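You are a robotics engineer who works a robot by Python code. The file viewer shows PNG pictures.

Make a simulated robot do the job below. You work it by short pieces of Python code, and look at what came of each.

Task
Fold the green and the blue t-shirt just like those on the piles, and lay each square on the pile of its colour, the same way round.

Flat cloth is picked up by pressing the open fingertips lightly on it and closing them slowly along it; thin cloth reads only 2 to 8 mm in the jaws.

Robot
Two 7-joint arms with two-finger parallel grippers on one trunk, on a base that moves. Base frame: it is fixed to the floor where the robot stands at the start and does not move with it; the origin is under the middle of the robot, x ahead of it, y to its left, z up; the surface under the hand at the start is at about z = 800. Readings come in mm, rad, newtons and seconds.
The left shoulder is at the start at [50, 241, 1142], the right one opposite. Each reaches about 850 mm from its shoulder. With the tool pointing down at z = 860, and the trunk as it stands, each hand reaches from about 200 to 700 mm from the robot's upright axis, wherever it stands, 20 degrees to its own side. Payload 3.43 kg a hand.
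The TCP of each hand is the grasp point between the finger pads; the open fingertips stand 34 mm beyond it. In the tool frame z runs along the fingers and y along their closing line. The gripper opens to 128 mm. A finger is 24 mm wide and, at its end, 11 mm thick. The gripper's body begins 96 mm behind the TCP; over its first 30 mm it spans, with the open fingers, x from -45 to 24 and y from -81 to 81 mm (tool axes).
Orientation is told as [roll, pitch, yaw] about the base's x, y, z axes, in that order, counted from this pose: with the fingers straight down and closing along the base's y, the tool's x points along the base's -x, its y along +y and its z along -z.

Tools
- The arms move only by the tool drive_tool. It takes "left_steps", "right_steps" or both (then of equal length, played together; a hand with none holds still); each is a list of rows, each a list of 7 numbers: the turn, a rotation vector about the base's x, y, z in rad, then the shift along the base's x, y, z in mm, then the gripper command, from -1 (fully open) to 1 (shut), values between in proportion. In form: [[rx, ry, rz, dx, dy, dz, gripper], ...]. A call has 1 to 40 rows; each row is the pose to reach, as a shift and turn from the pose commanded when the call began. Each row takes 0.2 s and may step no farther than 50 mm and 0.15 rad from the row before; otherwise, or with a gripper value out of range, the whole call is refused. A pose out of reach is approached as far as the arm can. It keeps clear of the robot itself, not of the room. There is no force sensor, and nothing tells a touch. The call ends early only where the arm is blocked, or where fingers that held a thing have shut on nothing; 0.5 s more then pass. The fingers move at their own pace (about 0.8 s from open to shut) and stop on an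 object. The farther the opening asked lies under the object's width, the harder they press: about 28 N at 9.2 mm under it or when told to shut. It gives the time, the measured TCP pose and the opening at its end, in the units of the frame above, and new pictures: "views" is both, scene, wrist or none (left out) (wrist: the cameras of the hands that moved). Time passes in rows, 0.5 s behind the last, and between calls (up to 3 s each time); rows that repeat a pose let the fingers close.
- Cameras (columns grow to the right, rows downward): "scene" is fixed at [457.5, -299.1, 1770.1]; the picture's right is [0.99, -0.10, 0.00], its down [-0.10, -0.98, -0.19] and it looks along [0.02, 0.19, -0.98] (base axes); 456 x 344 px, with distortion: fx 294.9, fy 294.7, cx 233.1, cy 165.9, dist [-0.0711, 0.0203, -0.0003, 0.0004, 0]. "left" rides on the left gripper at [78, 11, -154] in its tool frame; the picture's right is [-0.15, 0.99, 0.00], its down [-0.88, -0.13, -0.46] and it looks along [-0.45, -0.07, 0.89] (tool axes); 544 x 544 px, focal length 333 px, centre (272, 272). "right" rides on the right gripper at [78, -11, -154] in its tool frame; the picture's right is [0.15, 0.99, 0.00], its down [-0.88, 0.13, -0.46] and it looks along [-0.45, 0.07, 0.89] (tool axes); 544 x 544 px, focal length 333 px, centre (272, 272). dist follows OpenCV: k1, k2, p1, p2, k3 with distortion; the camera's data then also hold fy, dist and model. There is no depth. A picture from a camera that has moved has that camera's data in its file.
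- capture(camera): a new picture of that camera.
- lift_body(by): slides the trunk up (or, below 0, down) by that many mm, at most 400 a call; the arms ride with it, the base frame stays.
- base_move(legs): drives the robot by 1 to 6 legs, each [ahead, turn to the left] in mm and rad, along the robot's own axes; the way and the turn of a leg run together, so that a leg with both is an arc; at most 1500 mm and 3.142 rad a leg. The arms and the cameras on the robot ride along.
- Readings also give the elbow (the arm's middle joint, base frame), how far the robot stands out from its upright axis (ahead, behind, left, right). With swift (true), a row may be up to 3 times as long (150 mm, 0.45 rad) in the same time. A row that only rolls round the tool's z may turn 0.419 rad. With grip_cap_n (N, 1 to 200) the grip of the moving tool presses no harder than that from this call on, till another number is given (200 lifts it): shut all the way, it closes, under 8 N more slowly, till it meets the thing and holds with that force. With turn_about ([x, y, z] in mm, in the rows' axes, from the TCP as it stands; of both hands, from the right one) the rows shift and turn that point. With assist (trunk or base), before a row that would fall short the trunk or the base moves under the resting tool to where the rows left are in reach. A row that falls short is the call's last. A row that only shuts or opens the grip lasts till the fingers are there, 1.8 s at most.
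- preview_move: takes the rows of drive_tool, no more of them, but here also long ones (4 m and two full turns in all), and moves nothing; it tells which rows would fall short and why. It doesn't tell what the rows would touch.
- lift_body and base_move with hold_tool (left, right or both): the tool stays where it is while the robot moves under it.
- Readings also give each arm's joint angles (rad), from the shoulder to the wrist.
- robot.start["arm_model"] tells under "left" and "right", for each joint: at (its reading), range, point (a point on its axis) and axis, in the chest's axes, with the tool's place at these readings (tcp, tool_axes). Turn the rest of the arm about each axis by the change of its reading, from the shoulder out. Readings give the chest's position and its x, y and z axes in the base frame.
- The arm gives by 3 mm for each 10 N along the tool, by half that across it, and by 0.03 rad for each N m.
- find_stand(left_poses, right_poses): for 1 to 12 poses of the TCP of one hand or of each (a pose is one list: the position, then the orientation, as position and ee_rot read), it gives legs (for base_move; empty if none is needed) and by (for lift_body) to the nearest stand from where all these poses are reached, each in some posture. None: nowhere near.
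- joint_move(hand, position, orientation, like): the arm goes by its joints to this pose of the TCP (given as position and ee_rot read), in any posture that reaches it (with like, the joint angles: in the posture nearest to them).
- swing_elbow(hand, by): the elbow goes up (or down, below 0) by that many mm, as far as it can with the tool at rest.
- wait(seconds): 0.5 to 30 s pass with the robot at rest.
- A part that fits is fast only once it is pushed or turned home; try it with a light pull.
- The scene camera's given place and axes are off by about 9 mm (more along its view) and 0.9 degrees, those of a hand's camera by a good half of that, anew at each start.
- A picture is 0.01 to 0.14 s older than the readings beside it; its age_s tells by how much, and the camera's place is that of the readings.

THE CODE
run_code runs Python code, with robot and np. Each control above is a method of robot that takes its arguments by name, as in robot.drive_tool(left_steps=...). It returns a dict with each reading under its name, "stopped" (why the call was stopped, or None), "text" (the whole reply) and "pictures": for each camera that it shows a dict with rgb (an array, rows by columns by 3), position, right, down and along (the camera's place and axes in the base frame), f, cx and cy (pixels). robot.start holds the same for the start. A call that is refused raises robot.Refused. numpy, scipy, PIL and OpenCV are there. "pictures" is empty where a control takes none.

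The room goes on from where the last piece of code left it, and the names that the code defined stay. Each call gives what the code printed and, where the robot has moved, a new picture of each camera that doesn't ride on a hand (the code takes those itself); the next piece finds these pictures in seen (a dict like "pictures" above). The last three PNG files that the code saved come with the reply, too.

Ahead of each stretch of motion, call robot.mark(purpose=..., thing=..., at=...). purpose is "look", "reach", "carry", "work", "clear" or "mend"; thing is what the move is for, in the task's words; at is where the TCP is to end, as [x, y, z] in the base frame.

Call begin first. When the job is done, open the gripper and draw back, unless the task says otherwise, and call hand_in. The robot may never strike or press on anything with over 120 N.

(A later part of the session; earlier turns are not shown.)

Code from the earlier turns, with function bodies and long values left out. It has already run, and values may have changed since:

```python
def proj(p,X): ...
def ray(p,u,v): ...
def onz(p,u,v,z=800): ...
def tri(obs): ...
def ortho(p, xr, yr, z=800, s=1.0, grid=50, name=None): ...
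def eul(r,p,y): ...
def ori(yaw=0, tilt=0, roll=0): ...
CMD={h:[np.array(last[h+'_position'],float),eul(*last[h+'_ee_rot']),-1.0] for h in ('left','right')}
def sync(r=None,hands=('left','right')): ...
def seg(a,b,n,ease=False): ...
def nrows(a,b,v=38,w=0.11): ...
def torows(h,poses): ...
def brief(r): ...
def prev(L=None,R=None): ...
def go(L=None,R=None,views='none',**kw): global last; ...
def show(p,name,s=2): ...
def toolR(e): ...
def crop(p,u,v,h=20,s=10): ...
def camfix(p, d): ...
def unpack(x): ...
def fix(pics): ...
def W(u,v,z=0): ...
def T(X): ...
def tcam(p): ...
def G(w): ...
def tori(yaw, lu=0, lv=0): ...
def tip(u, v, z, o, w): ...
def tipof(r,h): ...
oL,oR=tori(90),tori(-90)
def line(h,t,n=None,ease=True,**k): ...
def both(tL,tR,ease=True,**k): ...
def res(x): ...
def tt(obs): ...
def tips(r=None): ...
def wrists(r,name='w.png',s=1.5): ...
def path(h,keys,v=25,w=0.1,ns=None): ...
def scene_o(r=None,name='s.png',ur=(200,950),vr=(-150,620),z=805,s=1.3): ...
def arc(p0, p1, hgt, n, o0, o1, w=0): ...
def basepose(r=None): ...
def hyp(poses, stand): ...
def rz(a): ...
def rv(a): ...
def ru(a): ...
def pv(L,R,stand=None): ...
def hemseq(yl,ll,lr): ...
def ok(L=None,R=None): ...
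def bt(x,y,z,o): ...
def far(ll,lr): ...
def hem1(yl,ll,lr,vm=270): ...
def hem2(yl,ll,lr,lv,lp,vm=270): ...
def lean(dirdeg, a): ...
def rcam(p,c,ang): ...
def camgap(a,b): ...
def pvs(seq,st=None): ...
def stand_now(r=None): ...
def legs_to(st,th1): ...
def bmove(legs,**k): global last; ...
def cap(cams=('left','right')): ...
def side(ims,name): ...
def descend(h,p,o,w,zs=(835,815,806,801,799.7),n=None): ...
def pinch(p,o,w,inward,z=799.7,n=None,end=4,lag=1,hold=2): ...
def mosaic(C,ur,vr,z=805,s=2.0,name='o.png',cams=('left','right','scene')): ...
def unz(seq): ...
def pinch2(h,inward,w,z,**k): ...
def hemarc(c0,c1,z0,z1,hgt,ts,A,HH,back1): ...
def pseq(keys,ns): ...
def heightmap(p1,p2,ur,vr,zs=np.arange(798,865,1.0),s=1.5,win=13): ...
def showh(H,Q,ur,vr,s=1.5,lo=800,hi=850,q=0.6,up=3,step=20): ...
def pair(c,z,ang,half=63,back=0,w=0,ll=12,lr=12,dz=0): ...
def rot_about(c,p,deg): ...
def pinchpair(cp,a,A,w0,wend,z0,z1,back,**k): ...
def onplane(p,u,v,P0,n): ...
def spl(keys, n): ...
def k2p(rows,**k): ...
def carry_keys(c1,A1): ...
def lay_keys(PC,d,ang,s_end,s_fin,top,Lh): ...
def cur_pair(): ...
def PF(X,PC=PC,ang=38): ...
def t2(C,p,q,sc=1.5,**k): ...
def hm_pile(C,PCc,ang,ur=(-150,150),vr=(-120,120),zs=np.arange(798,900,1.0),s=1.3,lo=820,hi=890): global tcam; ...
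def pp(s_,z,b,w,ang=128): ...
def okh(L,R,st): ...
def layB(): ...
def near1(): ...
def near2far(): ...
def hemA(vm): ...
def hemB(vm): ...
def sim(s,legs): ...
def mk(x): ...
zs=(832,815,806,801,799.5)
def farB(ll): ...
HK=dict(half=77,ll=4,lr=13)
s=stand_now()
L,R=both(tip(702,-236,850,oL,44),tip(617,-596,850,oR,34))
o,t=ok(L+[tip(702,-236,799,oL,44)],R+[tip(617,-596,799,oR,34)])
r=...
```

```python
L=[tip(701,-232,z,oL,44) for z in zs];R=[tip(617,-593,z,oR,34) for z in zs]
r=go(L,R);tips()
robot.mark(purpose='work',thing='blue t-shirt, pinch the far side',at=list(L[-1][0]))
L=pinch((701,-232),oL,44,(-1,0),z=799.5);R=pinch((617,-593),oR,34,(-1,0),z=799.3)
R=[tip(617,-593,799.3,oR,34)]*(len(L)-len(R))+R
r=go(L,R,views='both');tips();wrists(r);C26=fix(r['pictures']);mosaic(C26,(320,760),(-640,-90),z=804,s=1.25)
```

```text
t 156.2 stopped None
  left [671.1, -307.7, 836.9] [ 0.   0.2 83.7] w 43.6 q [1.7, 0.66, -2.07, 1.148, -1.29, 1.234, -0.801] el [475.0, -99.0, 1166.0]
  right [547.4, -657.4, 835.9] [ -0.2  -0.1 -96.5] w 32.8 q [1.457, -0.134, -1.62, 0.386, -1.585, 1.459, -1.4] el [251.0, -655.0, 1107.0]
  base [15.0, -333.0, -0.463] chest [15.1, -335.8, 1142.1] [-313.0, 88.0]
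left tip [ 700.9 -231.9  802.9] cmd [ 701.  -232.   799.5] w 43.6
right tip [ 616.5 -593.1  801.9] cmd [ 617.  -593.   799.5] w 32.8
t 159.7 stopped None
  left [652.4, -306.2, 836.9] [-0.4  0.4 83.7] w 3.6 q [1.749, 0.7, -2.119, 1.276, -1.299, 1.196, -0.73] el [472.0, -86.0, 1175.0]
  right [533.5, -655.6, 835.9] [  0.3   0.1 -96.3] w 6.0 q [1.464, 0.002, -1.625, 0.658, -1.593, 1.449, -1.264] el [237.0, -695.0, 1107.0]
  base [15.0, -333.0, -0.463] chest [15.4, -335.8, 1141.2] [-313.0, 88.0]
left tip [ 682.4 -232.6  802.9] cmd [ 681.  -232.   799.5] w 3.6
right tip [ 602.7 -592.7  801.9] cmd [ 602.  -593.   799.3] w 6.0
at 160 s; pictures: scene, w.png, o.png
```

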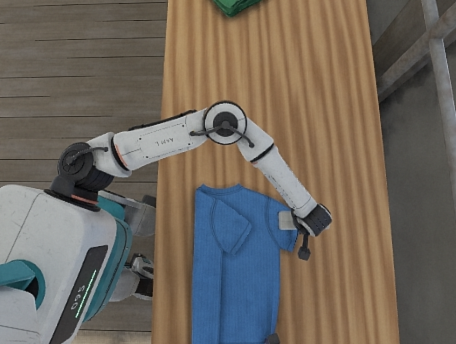

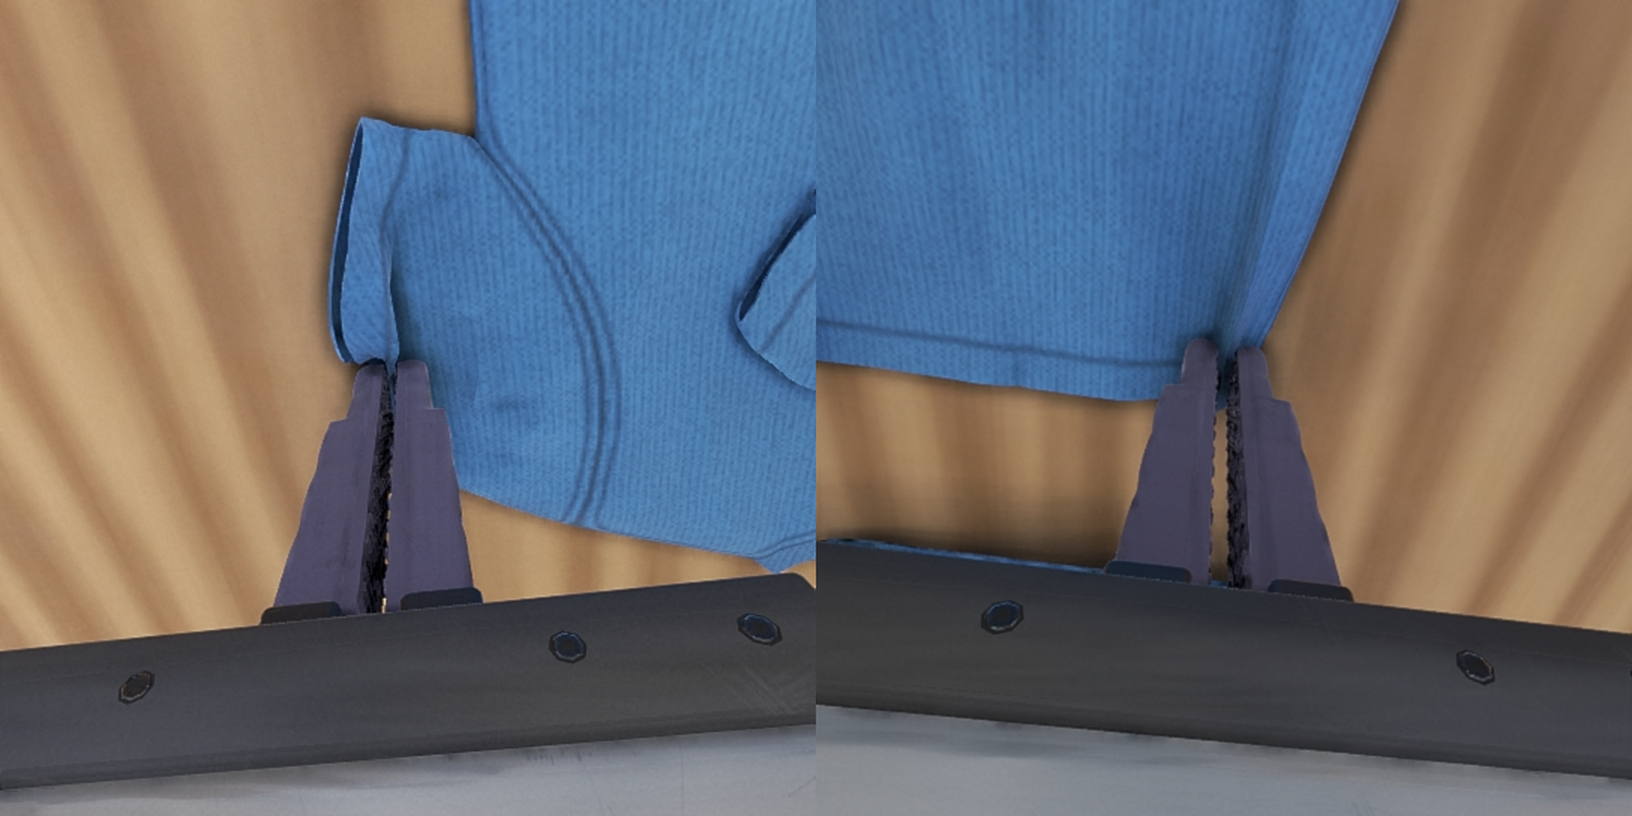

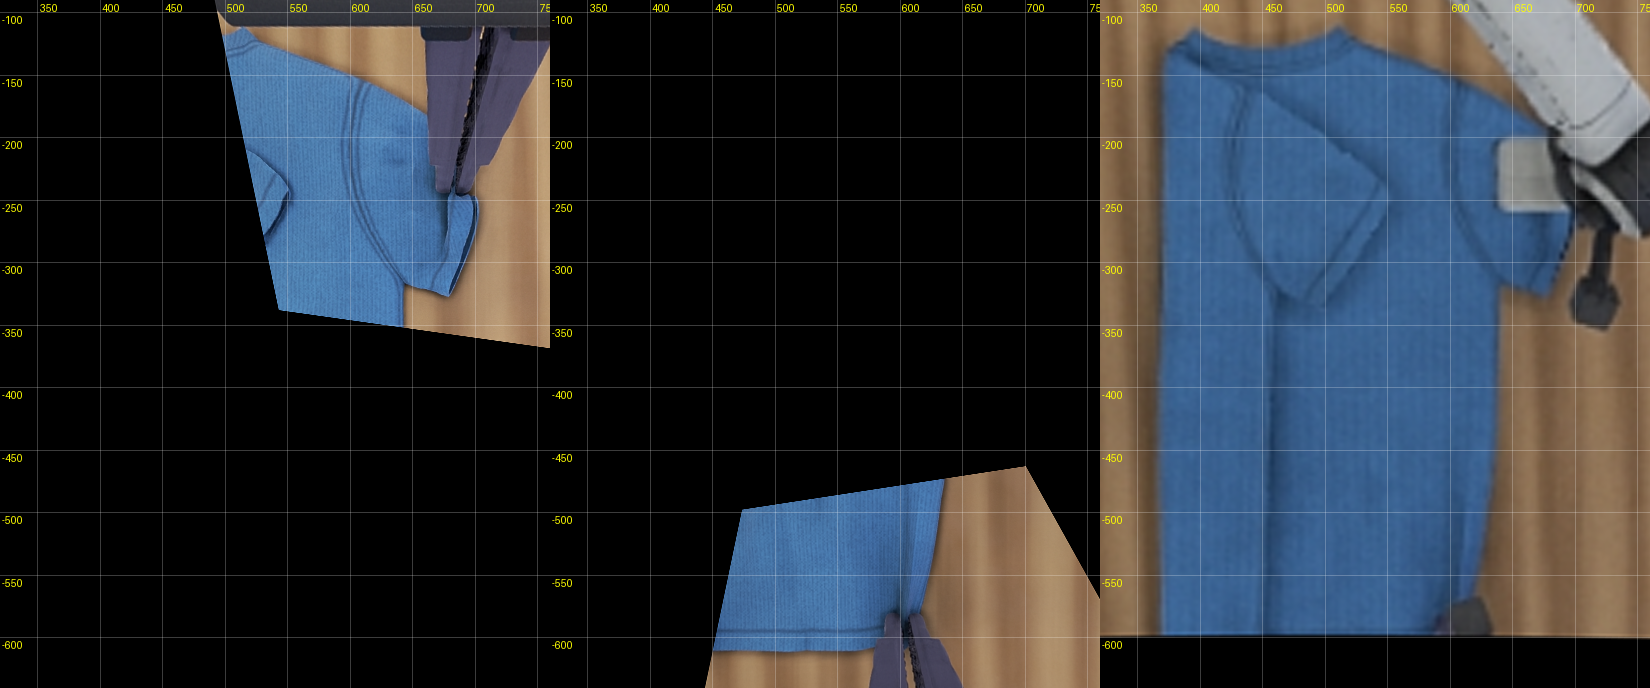

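```python
robot.mark(purpose='work',thing='blue t-shirt, fold the far side over',at=list(tip(452,-233,824,oL,0)[0]))
L=arc((681,-232,801),(452,-233,824),95,14,oL,tori(90,-15))
R=arc((602,-593,801),(526,-593,817),28,14,oR,tori(-90,-35))
L2=[tip(451,-233,827,tori(90,-9),36),tip(453,-233,824,oL,76)]
R2=[tip(523,-593,822,tori(-90,-18),28),tip(516,-593,818,oR,62)]
o,t=ok(L+L2,R+R2);print(t)
if o:
    r=go(L,R,views='both');tips();wrists(r);C27=fix(r['pictures']);mosaic(C27,(320,620),(-640,-90),z=806,s=1.6)
```

```text
every row is in reach
t 163.0 stopped None
  left [414.2, -280.8, 857.0] [-14.9   0.   83.8] w 3.6 q [1.906, 0.953, -2.192, 2.489, -1.988, 1.295, 0.372] el [444.0, -9.0, 1194.0]
  right [437.9, -644.9, 845.2] [ 34.8   0.  -96.3] w 3.6 q [1.417, 0.66, -1.733, 1.97, -2.353, 1.091, -0.393] el [101.0, -844.0, 1099.0]
  base [15.0, -333.0, -0.463] chest [15.9, -336.0, 1141.5] [-313.0, 88.0]
left tip [ 451.4 -233.4  824.1] cmd [ 452. -233.  824.] w 3.6
right tip [ 525.8 -592.6  817.3] cmd [ 526. -593.  817.] w 3.6
at 163 s; pictures: scene, w.png, o.png
```

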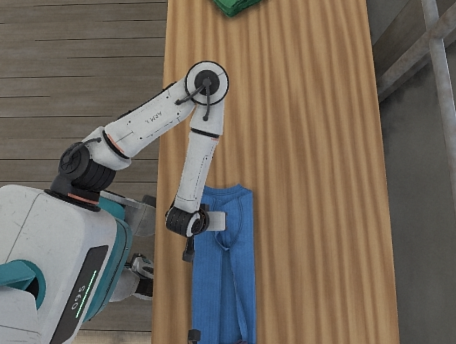

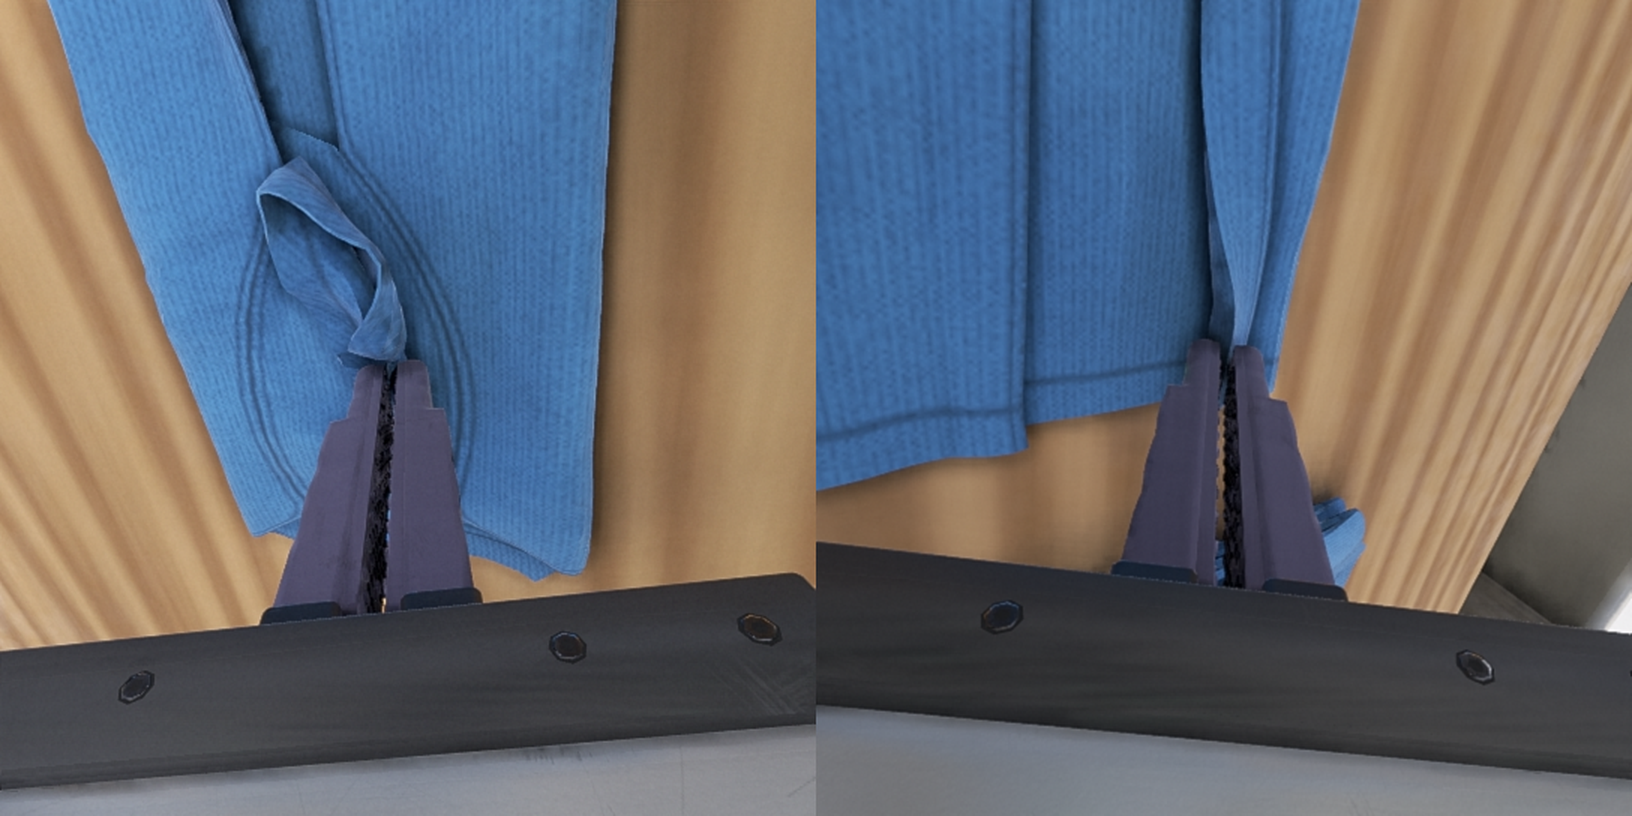

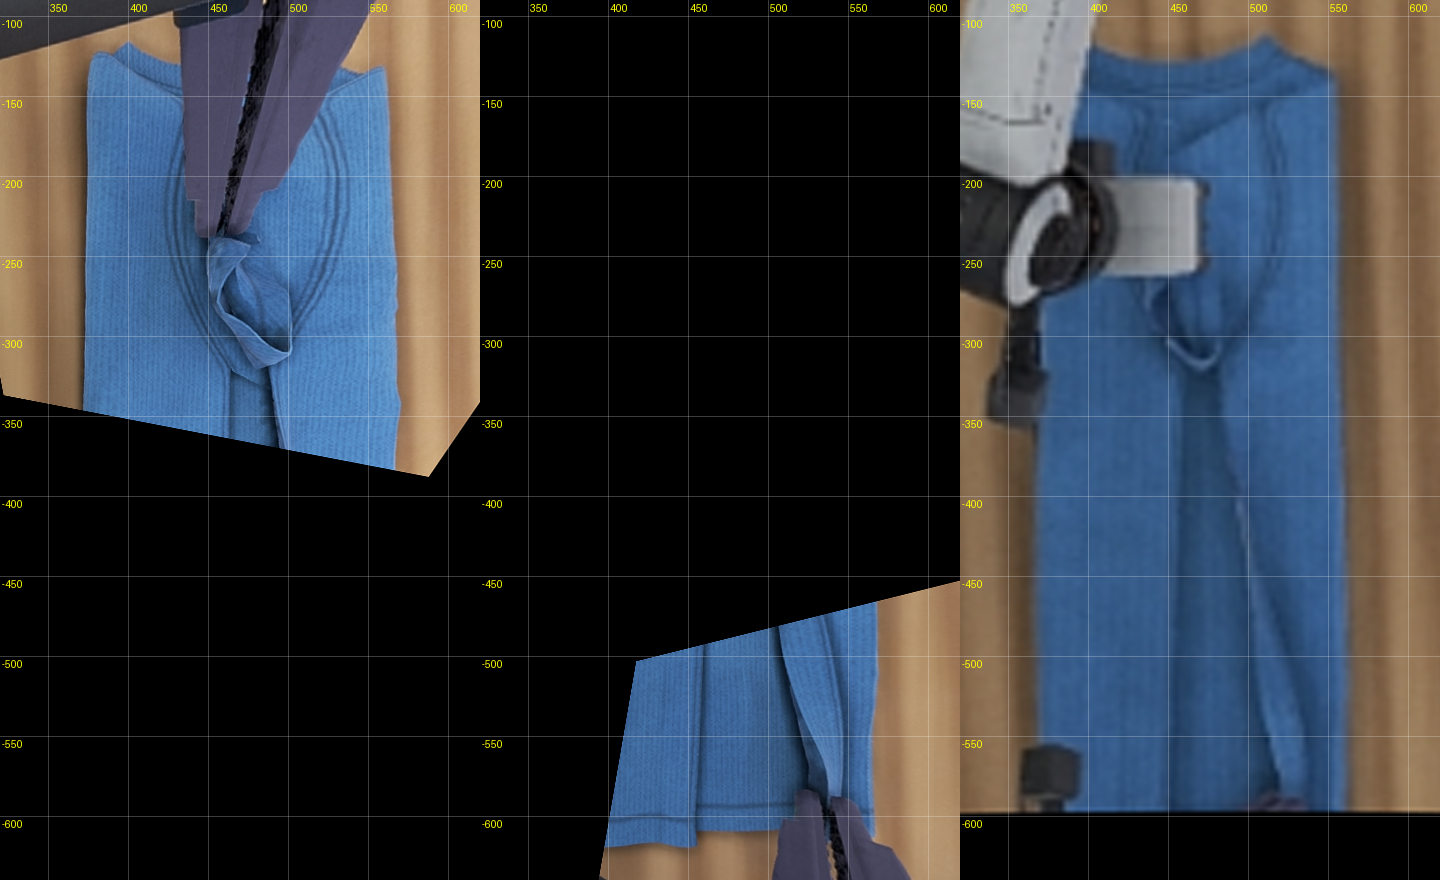

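```python
robot.mark(purpose='clear',thing='blue t-shirt, far side',at=list(L2[1][0]))
r=go(path('left',L2,ns=[3,3]),path('right',R2,ns=[3,3]),views='both');tips();wrists(r);C28=fix(r['pictures']);mosaic(C28,(320,620),(-640,-90),z=812,s=1.6)
```

```text
t 164.7 stopped None
  left [424.5, -281.8, 858.2] [ 0.3  0.  83.8] w 76.4 q [1.904, 0.991, -2.14, 2.26, -1.607, 1.236, 0.009] el [439.0, 1.0, 1194.0]
  right [447.1, -645.9, 852.2] [ -0.1   0.1 -96.2] w 61.6 q [1.518, 0.337, -1.672, 1.339, -1.59, 1.445, -0.922] el [182.0, -783.0, 1126.0]
  base [15.0, -333.0, -0.463] chest [15.9, -336.0, 1143.7] [-313.0, 88.0]
left tip [ 452.8 -233.2  824.2] cmd [ 453. -233.  824.] w 76.4
right tip [ 515.6 -592.6  818.2] cmd [ 516. -593.  818.] w 61.6
at 165 s; pictures: scene, w.png, o.png
```

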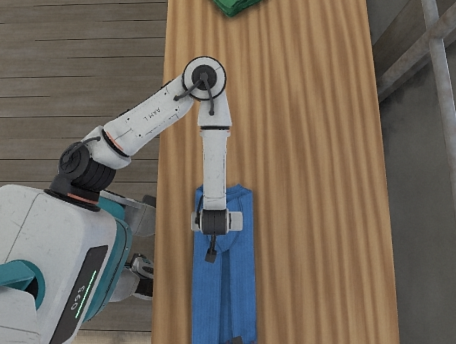

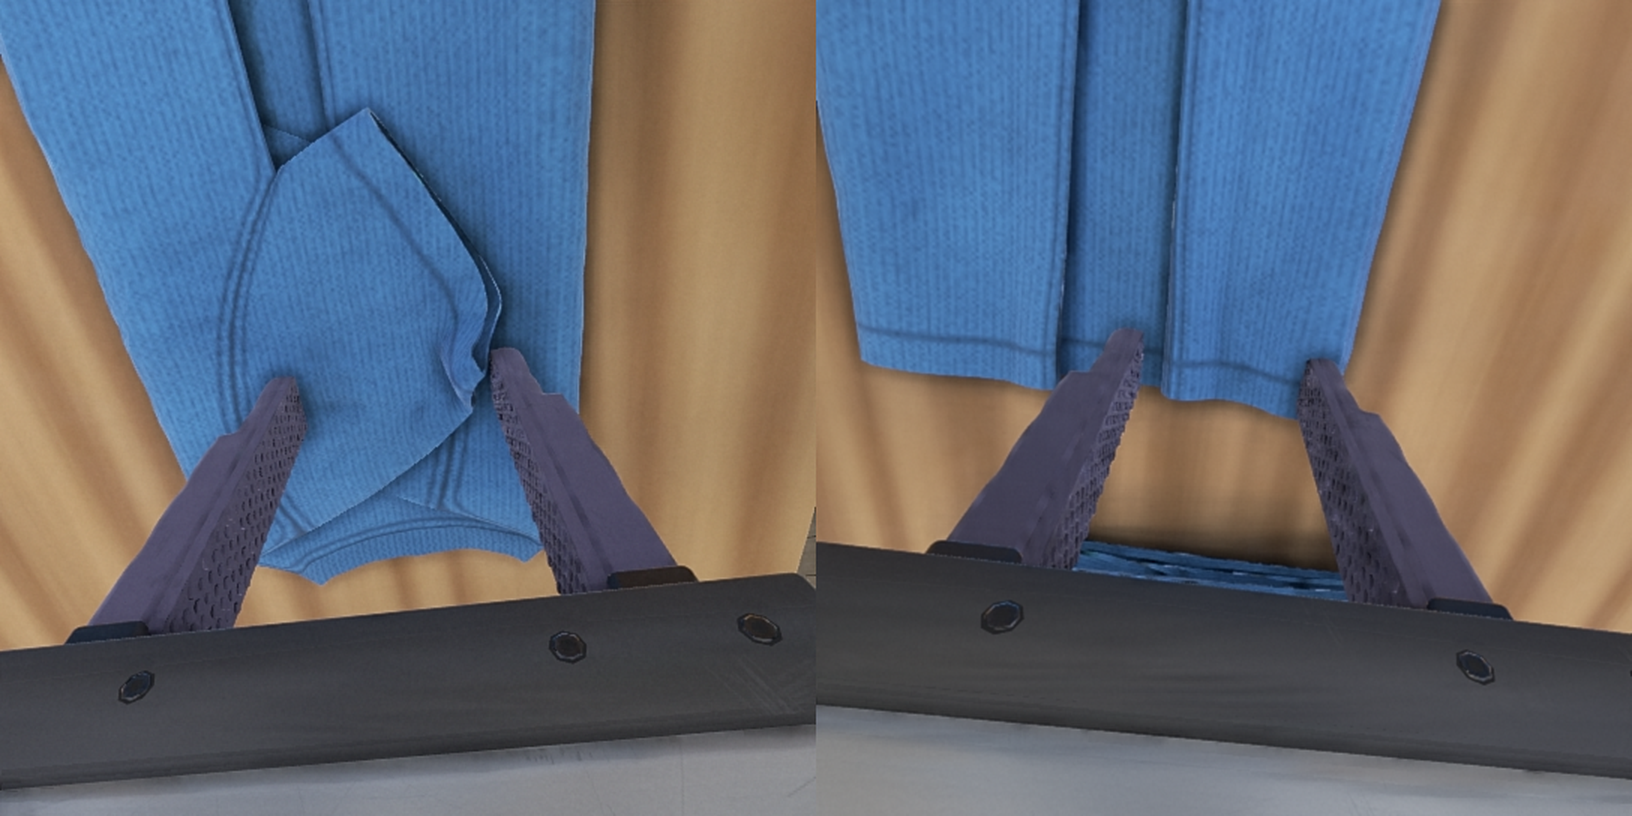

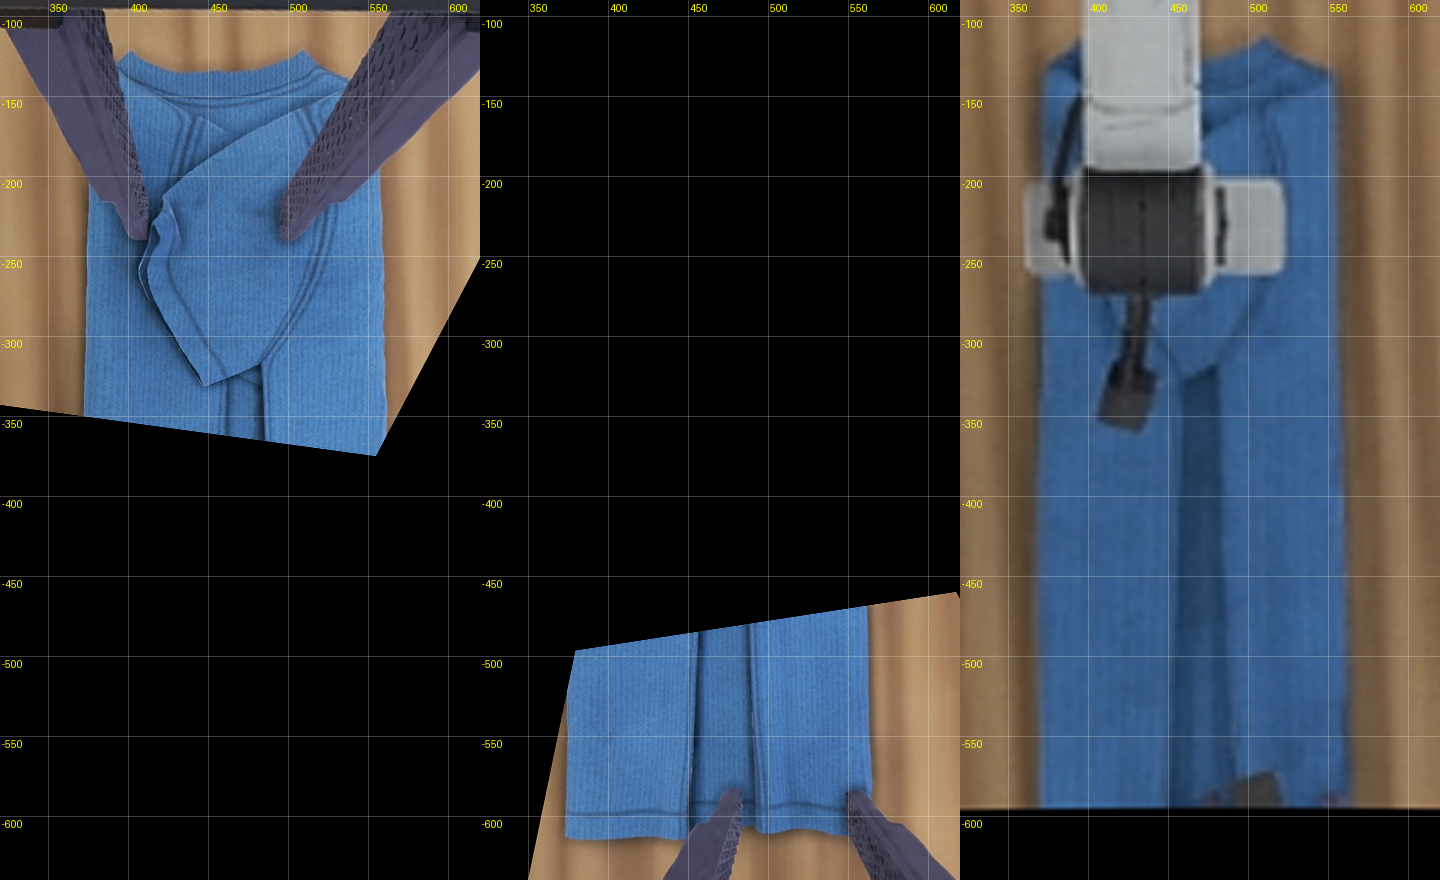

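```python
robot.mark(purpose='work',thing='blue t-shirt, smooth the sleeve tip',at=list(tip(360,-238,816,oL,50)[0]))
L=path('left',[tip(420,-236,817,oL,76),tip(385,-238,816,tori(90,2),64),tip(362,-240,816,tori(90,5),46),tip(375,-255,850,tori(82,3),44),tip(440,-330,890,tori(60,2),44)],ns=[2,2,2,2,4])
R=path('right',[tip(505,-593,850,tori(-97),56),tip(400,-585,890,tori(-165,-9),40)],ns=[2,10])
o,t=ok(L,R);print(t)
if o:
    r=go(L,R,views='both');tips();wrists(r);C29=fix(r['pictures']);mosaic(C29,(320,620),(-650,-90),z=806,s=1.7)
```

```text
every row is in reach
t 167.8 stopped None
  left [401.7, -376.9, 923.9] [ 1.7  0.8 53.7] w 43.2 q [1.941, 0.675, -1.922, 2.105, -1.342, 1.33, -0.393] el [463.0, -90.0, 1227.0]
  right [327.7, -625.2, 923.9] [   2.5    8.6 -171.4] w 38.8 q [1.67, 0.688, -1.628, 2.084, -1.637, 1.461, 0.792] el [96.0, -849.0, 1166.0]
  base [15.0, -333.0, -0.463] chest [15.9, -336.1, 1141.4] [-313.0, 88.0]
left tip [ 439.7 -330.2  889.9] cmd [ 440. -330.  890.] w 43.2
right tip [ 400.  -585.4  890.3] cmd [ 400. -585.  890.] w 38.8
at 168 s; pictures: scene, w.png, o.png
```

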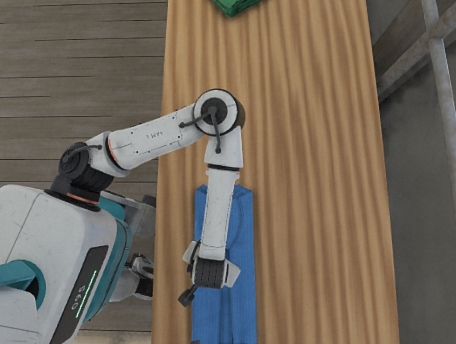

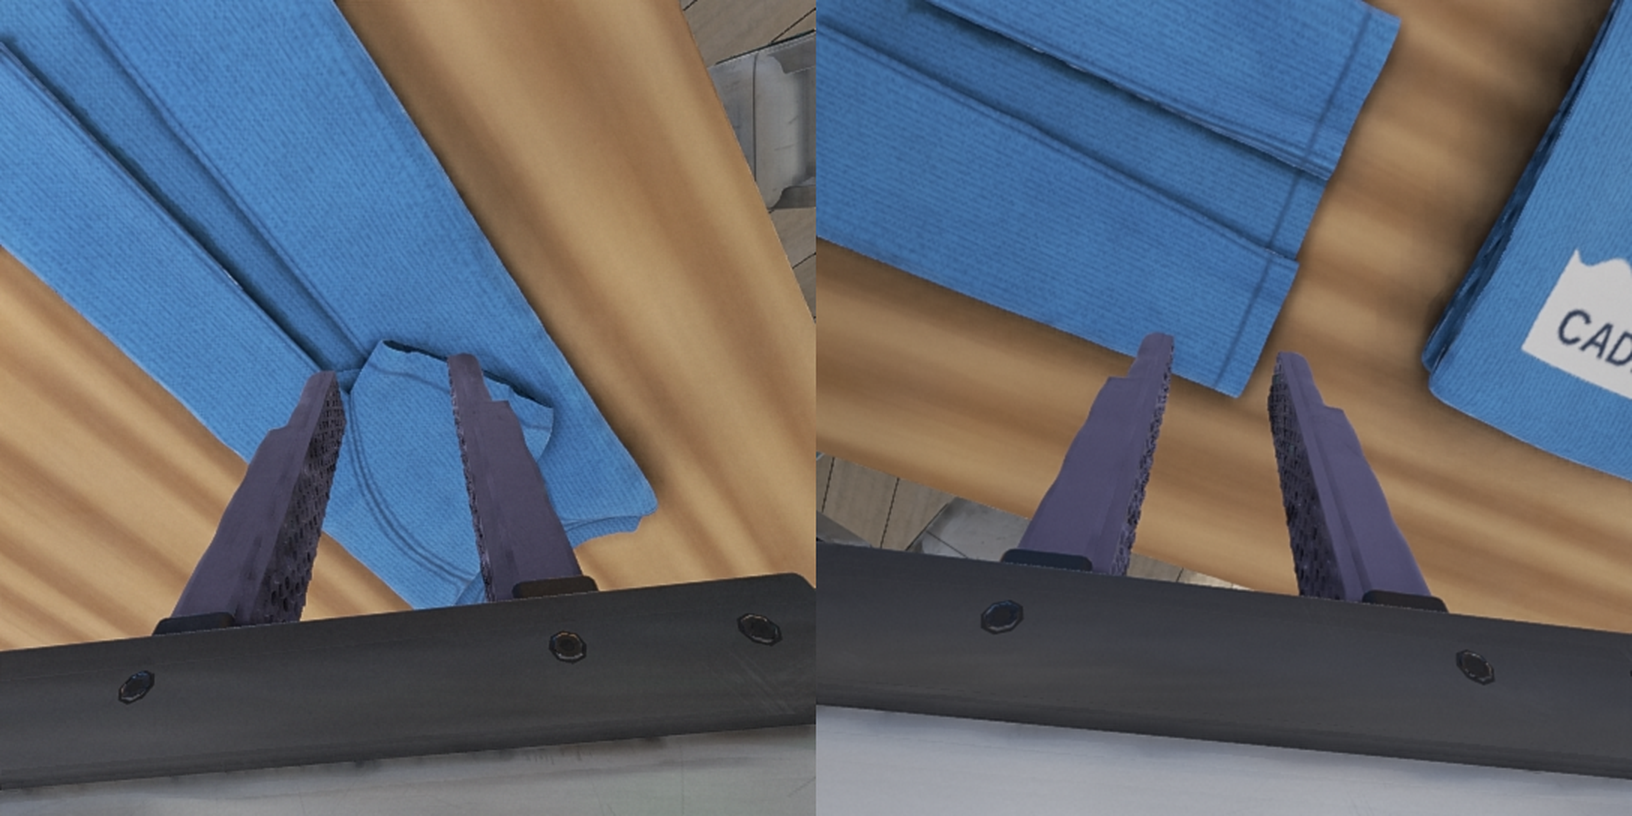

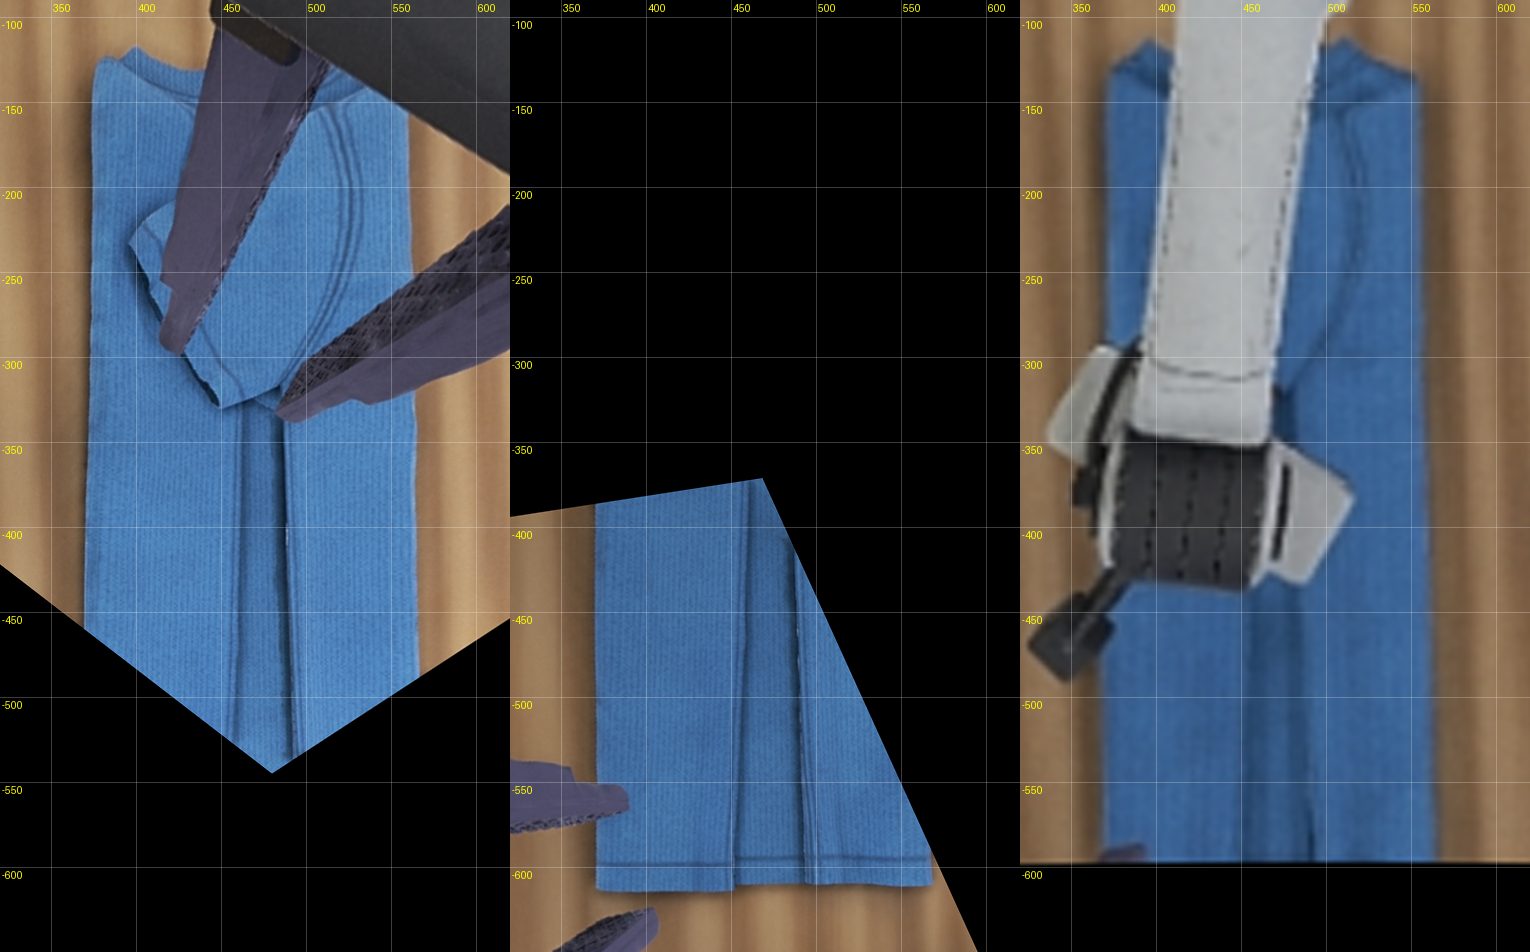

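```python
A=0.8;HK=dict(half=78,ll=2.5,lr=13.5);c0=np.array([469.,-587])
hov=pair(c0,850,A,w=36,dz=0,**HK)
mid=tip(552,-470,880,lean(A,2)*tori(24),40)
L=seg(CMD['left'],mid,7)+seg(mid,hov[0],5);R=seg(CMD['right'],hov[1],7,True)+[hov[1]]*5
l,rr=unz([pair(c0,z,A,w=36,dz=0.5,**HK) for z in (832,818,810,805,802)]);L+=l;R+=rr
print([round(camgap(x,y)) for x,y in zip(L,R)])
o,t=ok(L,R);print(t)
if o:
    robot.mark(purpose='reach',thing='blue t-shirt, hem corners',at=list(L[-1][0]))
    r=go(L,R,views='both');tips();wrists(r)
```

```text
[152, 139, 127, 118, 111, 107, 106, 90, 76, 65, 57, 55, 55, 55, 55, 55, 55]
every row is in reach
t 171.7 stopped None
  left [480.1, -642.7, 839.4] [ 0.   2.4 -5.4] w 35.6 q [1.513, -0.283, -1.819, 0.524, -1.356, 1.426, -1.979] el [382.0, -368.0, 1120.0]
  right [316.5, -626.4, 839.6] [  0.   13.6 174.6] w 35.6 q [1.48, 0.744, -1.735, 2.166, -1.967, 1.314, 1.114] el [80.0, -856.0, 1116.0]
  base [15.0, -333.0, -0.463] chest [15.2, -335.3, 1141.3] [-313.0, 88.0]
left tip [ 546.6 -585.8  805.4] cmd [ 547.  -585.9  802. ] w 35.6
right tip [ 391.7 -587.5  806.6] cmd [ 391.  -588.1  802.5] w 35.6
at 172 s; pictures: scene, w.png
```

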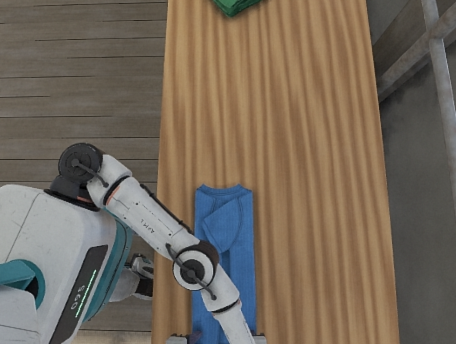

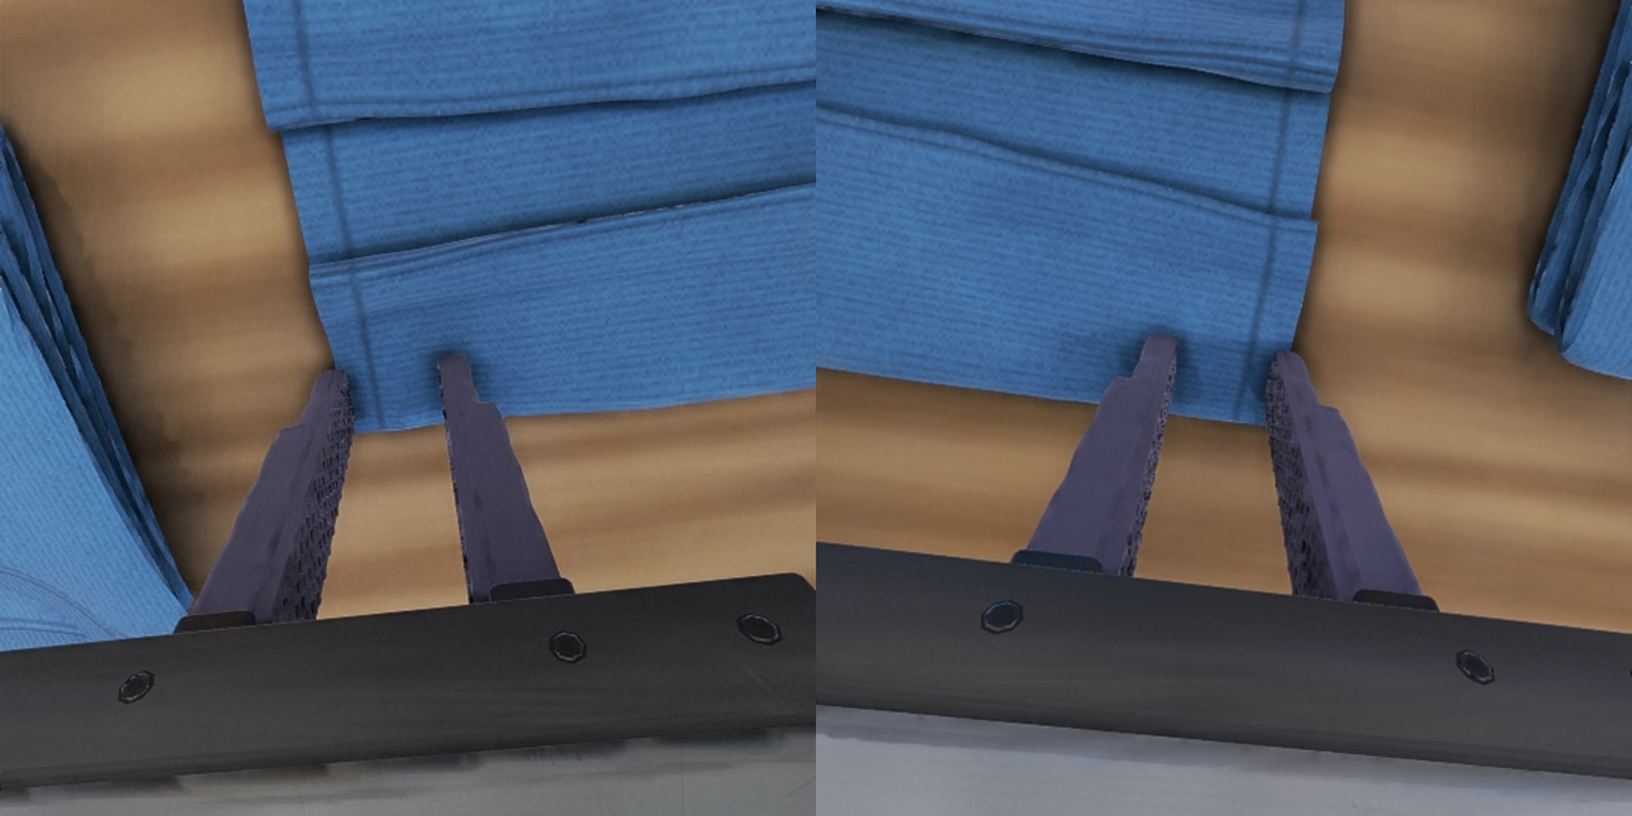

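```python
robot.mark(purpose='work',thing='blue t-shirt, pinch the hem',at=list(CMD['left'][0]))
L=pinch2('left',(-0.014,1),36,802.3,end=6);R=pinch2('right',(-0.014,1),36,803.3,end=6)
r=go(L,R,views='both');tips();wrists(r)
def hemarc(c0,c1,z0,z1,hgt,ts,A,back1,**k):
    out=[]
    for t in ts:
        a_=np.pi*t;c=(1-np.cos(a_))/2
        out.append(pair(np.array(c0)+(np.array(c1)-c0)*c,z0+(z1-z0)*c+hgt*np.sin(a_),A,back=back1*max(0,(t-0.5)*2),**k))
    return out
c0=np.array([468.8,-572]);c1=np.array([466.,-188]);ts=np.linspace(0,1,23)[1:]
S=hemarc(c0,c1,804,832,155,ts,A,18,**HK)
print([T(x[0][0])[1].round() for x in S])
print(ok(*unz(S[:15]))[1])
s=stand_now()
rel=[pair((466,-186),834,A,back=10,w=36,**HK),pair((466,-192),830,A,w=76,**HK),pair((466,-110),820,A,w=40,**HK),pair((466,-200),890,A,w=50,**HK),pair((466,-350),860,A,w=44,back=-6,half=72,ll=6,lr=13),pair((466,-350),807,A,w=44,back=-6,half=72,ll=6,lr=13),pair((466,-250),1085,A,w=44,half=72,ll=6,lr=13)]
for hd in (9,11,13): print(hd,okh(*unz(S[13:]+rel),(s[0],s[1],hd)))
```

```text
t 174.6 stopped None
  left [481.1, -628.9, 839.2] [-0.3  2.4 -5.8] w 3.6 q [1.531, -0.188, -1.822, 0.689, -1.363, 1.396, -1.918] el [403.0, -346.0, 1126.0]
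  right [317.5, -612.9, 839.2] [  0.   13.6 174.3] w 2.4 q [1.48, 0.698, -1.744, 2.168, -1.981, 1.321, 1.168] el [92.0, -850.0, 1117.0]
  base [15.0, -333.0, -0.463] chest [15.3, -335.7, 1143.5] [-313.0, 88.0]
left tip [ 546.1 -572.2  805.2] cmd [ 546.8 -570.9  802.3] w 3.6
right tip [ 391.2 -574.   806.2] cmd [ 390.8 -573.1  803.3] w 2.4
[np.float64(-569.0), np.float64(-563.0), np.float64(-554.0), np.float64(-540.0), np.float64(-524.0), np.float64(-505.0), np.float64(-483.0), np.float64(-459.0), np.float64(-433.0), np.float64(-406.0), np.float64(-379.0), np.float64(-351.0), np.float64(-323.0), np.float64(-296.0), np.float64(-271.0), np.float64(-248.0), np.float64(-228.0), np.float64(-211.0), np.float64(-197.0), np.float64(-186.0), np.float64(-179.0), np.float64(-176.0)]
right hand would fall short: row 15 (row 15: the arm would meet the robot's body; short by 18.0 mm and 0.017 rad; no clear posture reaches the last pose from here; with assist the robot looks for a place from which the rows are in reach)
9 left hand would fall short: row 15 (row 15: the arm would meet the robot's body; short by 17.0 mm and 0.0 rad | right hand would fall short: row 8, 9, 12 (row 8: the arm would meet the robot's body; short by 8.0 mm and 0.017 rad
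11 left hand would fall short: row 14, 15 (row 14: the arm would meet the robot's body; short by 13.0 mm and 0.017 rad
13 left hand would fall short: row 14, 15, 16 (row 14: the arm would meet the robot's body; short by 28.0 mm and 0.017 rad
at 175 s; pictures: scene, w.png
```

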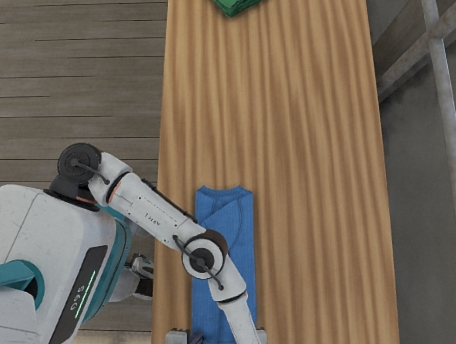

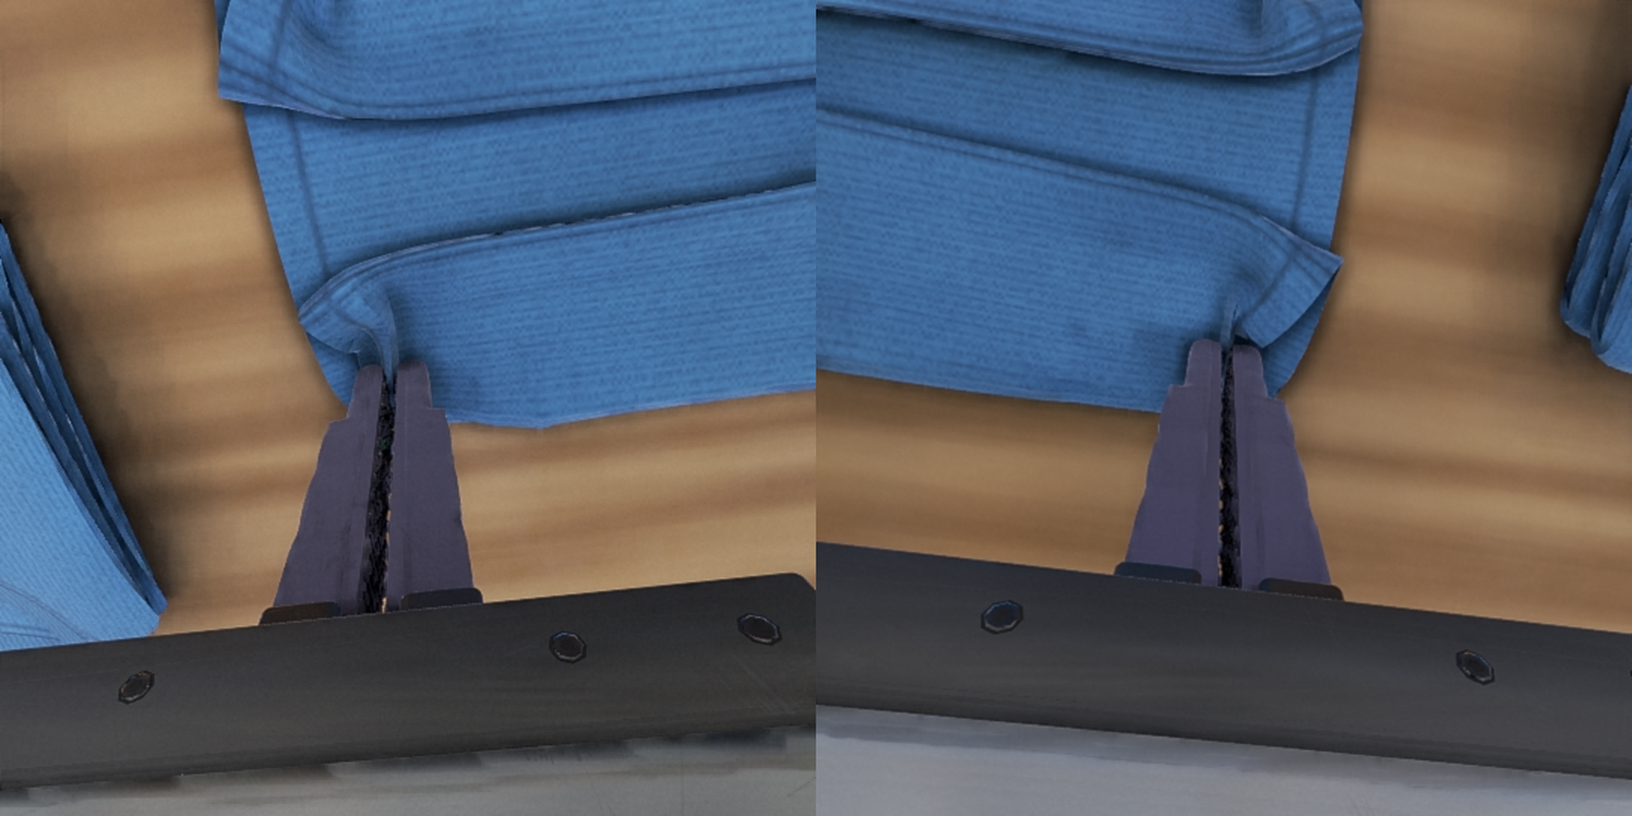

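```python
robot.mark(purpose='work',thing='blue t-shirt, fold the hem up to the collar',at=list(S[-1][0][0]))
first=[pair((468.8,-571.5),814,A,**HK)]
r=go(*unz(first+S[:5]),views='both');tips();wrists(r)
```

```text
t 176.3 stopped None
  left [486.2, -581.6, 943.7] [-0.1  2.5 -5.7] w 3.6 q [1.756, 0.037, -1.77, 1.038, -1.269, 1.511, -1.803] el [438.0, -287.0, 1195.0]
  right [321.7, -565.6, 942.7] [  0.   13.3 174.3] w 2.4 q [1.684, 0.557, -1.573, 2.183, -1.679, 1.492, 1.269] el [130.0, -827.0, 1173.0]
  base [15.0, -333.0, -0.463] chest [16.0, -336.2, 1141.5] [-313.0, 88.0]
left tip [ 545.9 -524.5  909.7] cmd [ 546.5 -524.   908.9] w 3.6
right tip [ 390.  -526.6  909.6] cmd [ 390.5 -526.2  908.9] w 2.4
at 176 s; pictures: scene, w.png
```

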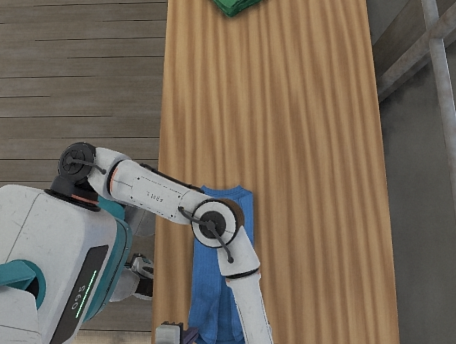

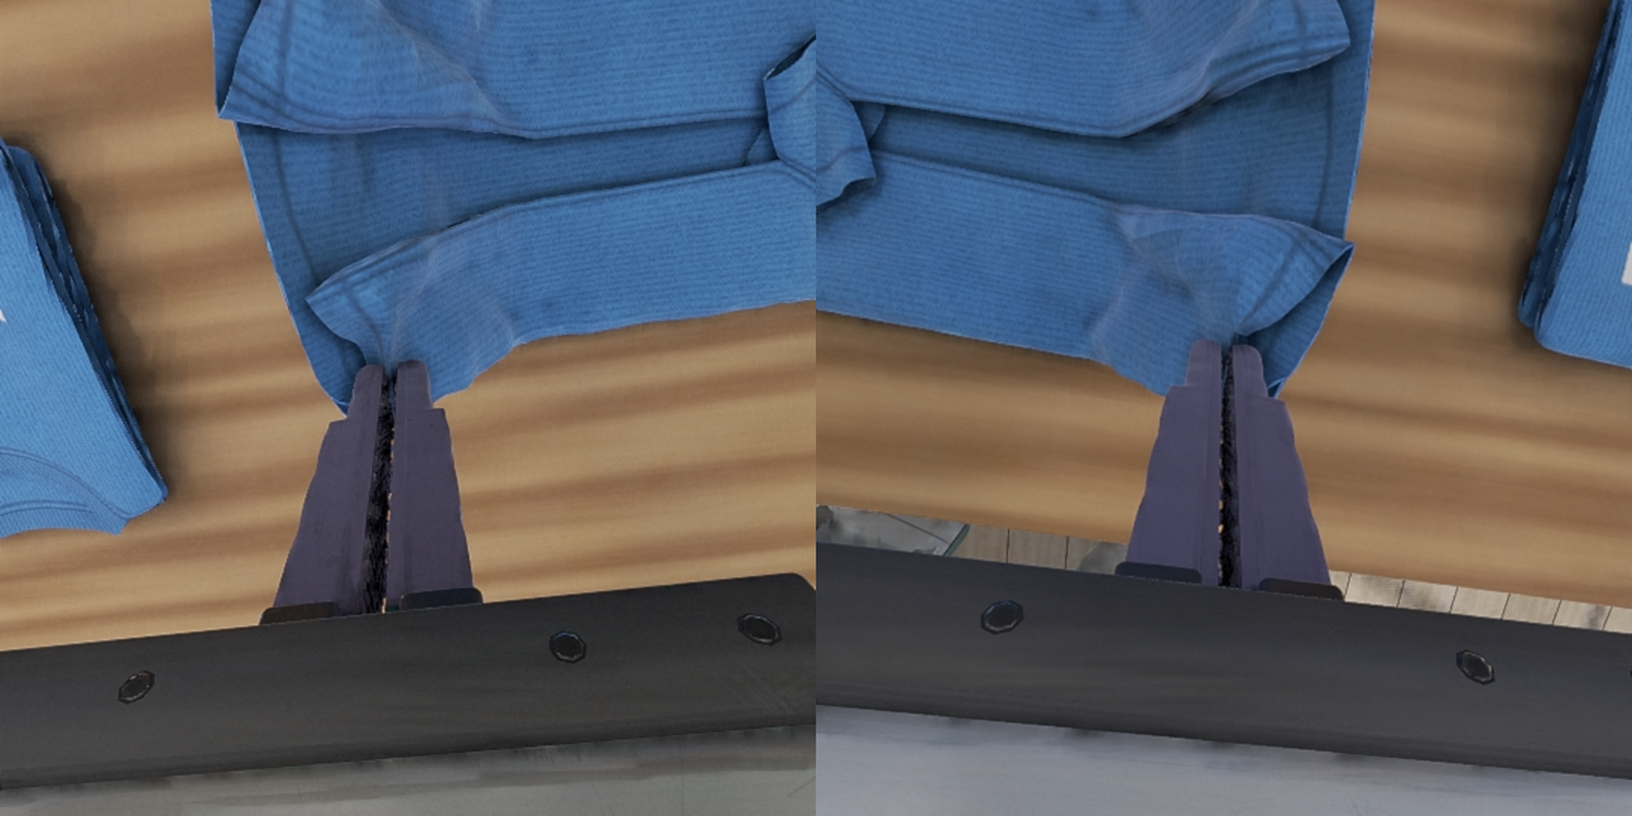

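```python
o,t=ok(*unz(S[5:14]));print(t)
if o:
    r=go(*unz(S[5:14]),views='none');tips()
    if not r['stopped'] and min(r['left_grip_width'],r['right_grip_width'])>1:
        r=bmove([[0,float(np.radians(11-stand_now()[2]))]],hold_tool='both');tips()
    C30=cap(('left','right','scene'));wrists({'pictures':C30})
    mosaic(C30,(330,610),(-450,-80),z=804,s=1.9)
```

```text
every row is in reach
t 179.0 stopped None
  left [510.0, -355.4, 998.1] [-4.6  2.6 -5.9] w 3.6 q [1.915, 0.831, -1.728, 1.785, -1.26, 1.553, -1.834] el [455.0, -45.0, 1214.0]
  right [344.9, -338.8, 997.2] [  5.1  13.4 175.6] w 2.4 q [1.869, -0.264, -1.489, 1.682, -1.52, 1.63, 1.573] el [248.0, -611.0, 1229.0]
  base [15.0, -333.1, -0.463] chest [16.0, -336.5, 1141.3] [-313.0, 88.0]
left tip [ 544.6 -299.7  964.2] cmd [ 544.8 -299.2  964.8] w 3.6
right tip [ 388.1 -301.4  964.3] cmd [ 388.8 -301.3  964.8] w 2.4
t 184.3 stopped None
  left [510.0, -352.9, 998.3] [-4.9  2.7 -5.4] w 3.6 q [1.82, -0.016, -1.656, 1.084, -1.22, 1.571, -2.224] el [347.0, -91.0, 1216.0]
  right [345.3, -337.2, 997.9] [  5.2  13.5 176.1] w 2.4 q [1.874, 0.232, -1.524, 2.084, -1.433, 1.709, 2.007] el [382.0, -599.0, 1234.0]
  base [13.4, -336.9, 0.081] chest [16.0, -336.0, 1141.2] [-312.0, 89.0]
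stand [  50.5 -333.4   11. ]
left tip [ 544.3 -297.4  964.5] cmd [ 544.3 -297.4  964.5] w 3.6
right tip [ 388.4 -299.8  965. ] cmd [ 388.4 -299.8  965. ] w 2.4
at 184 s; pictures: scene, w.png, o.png
```

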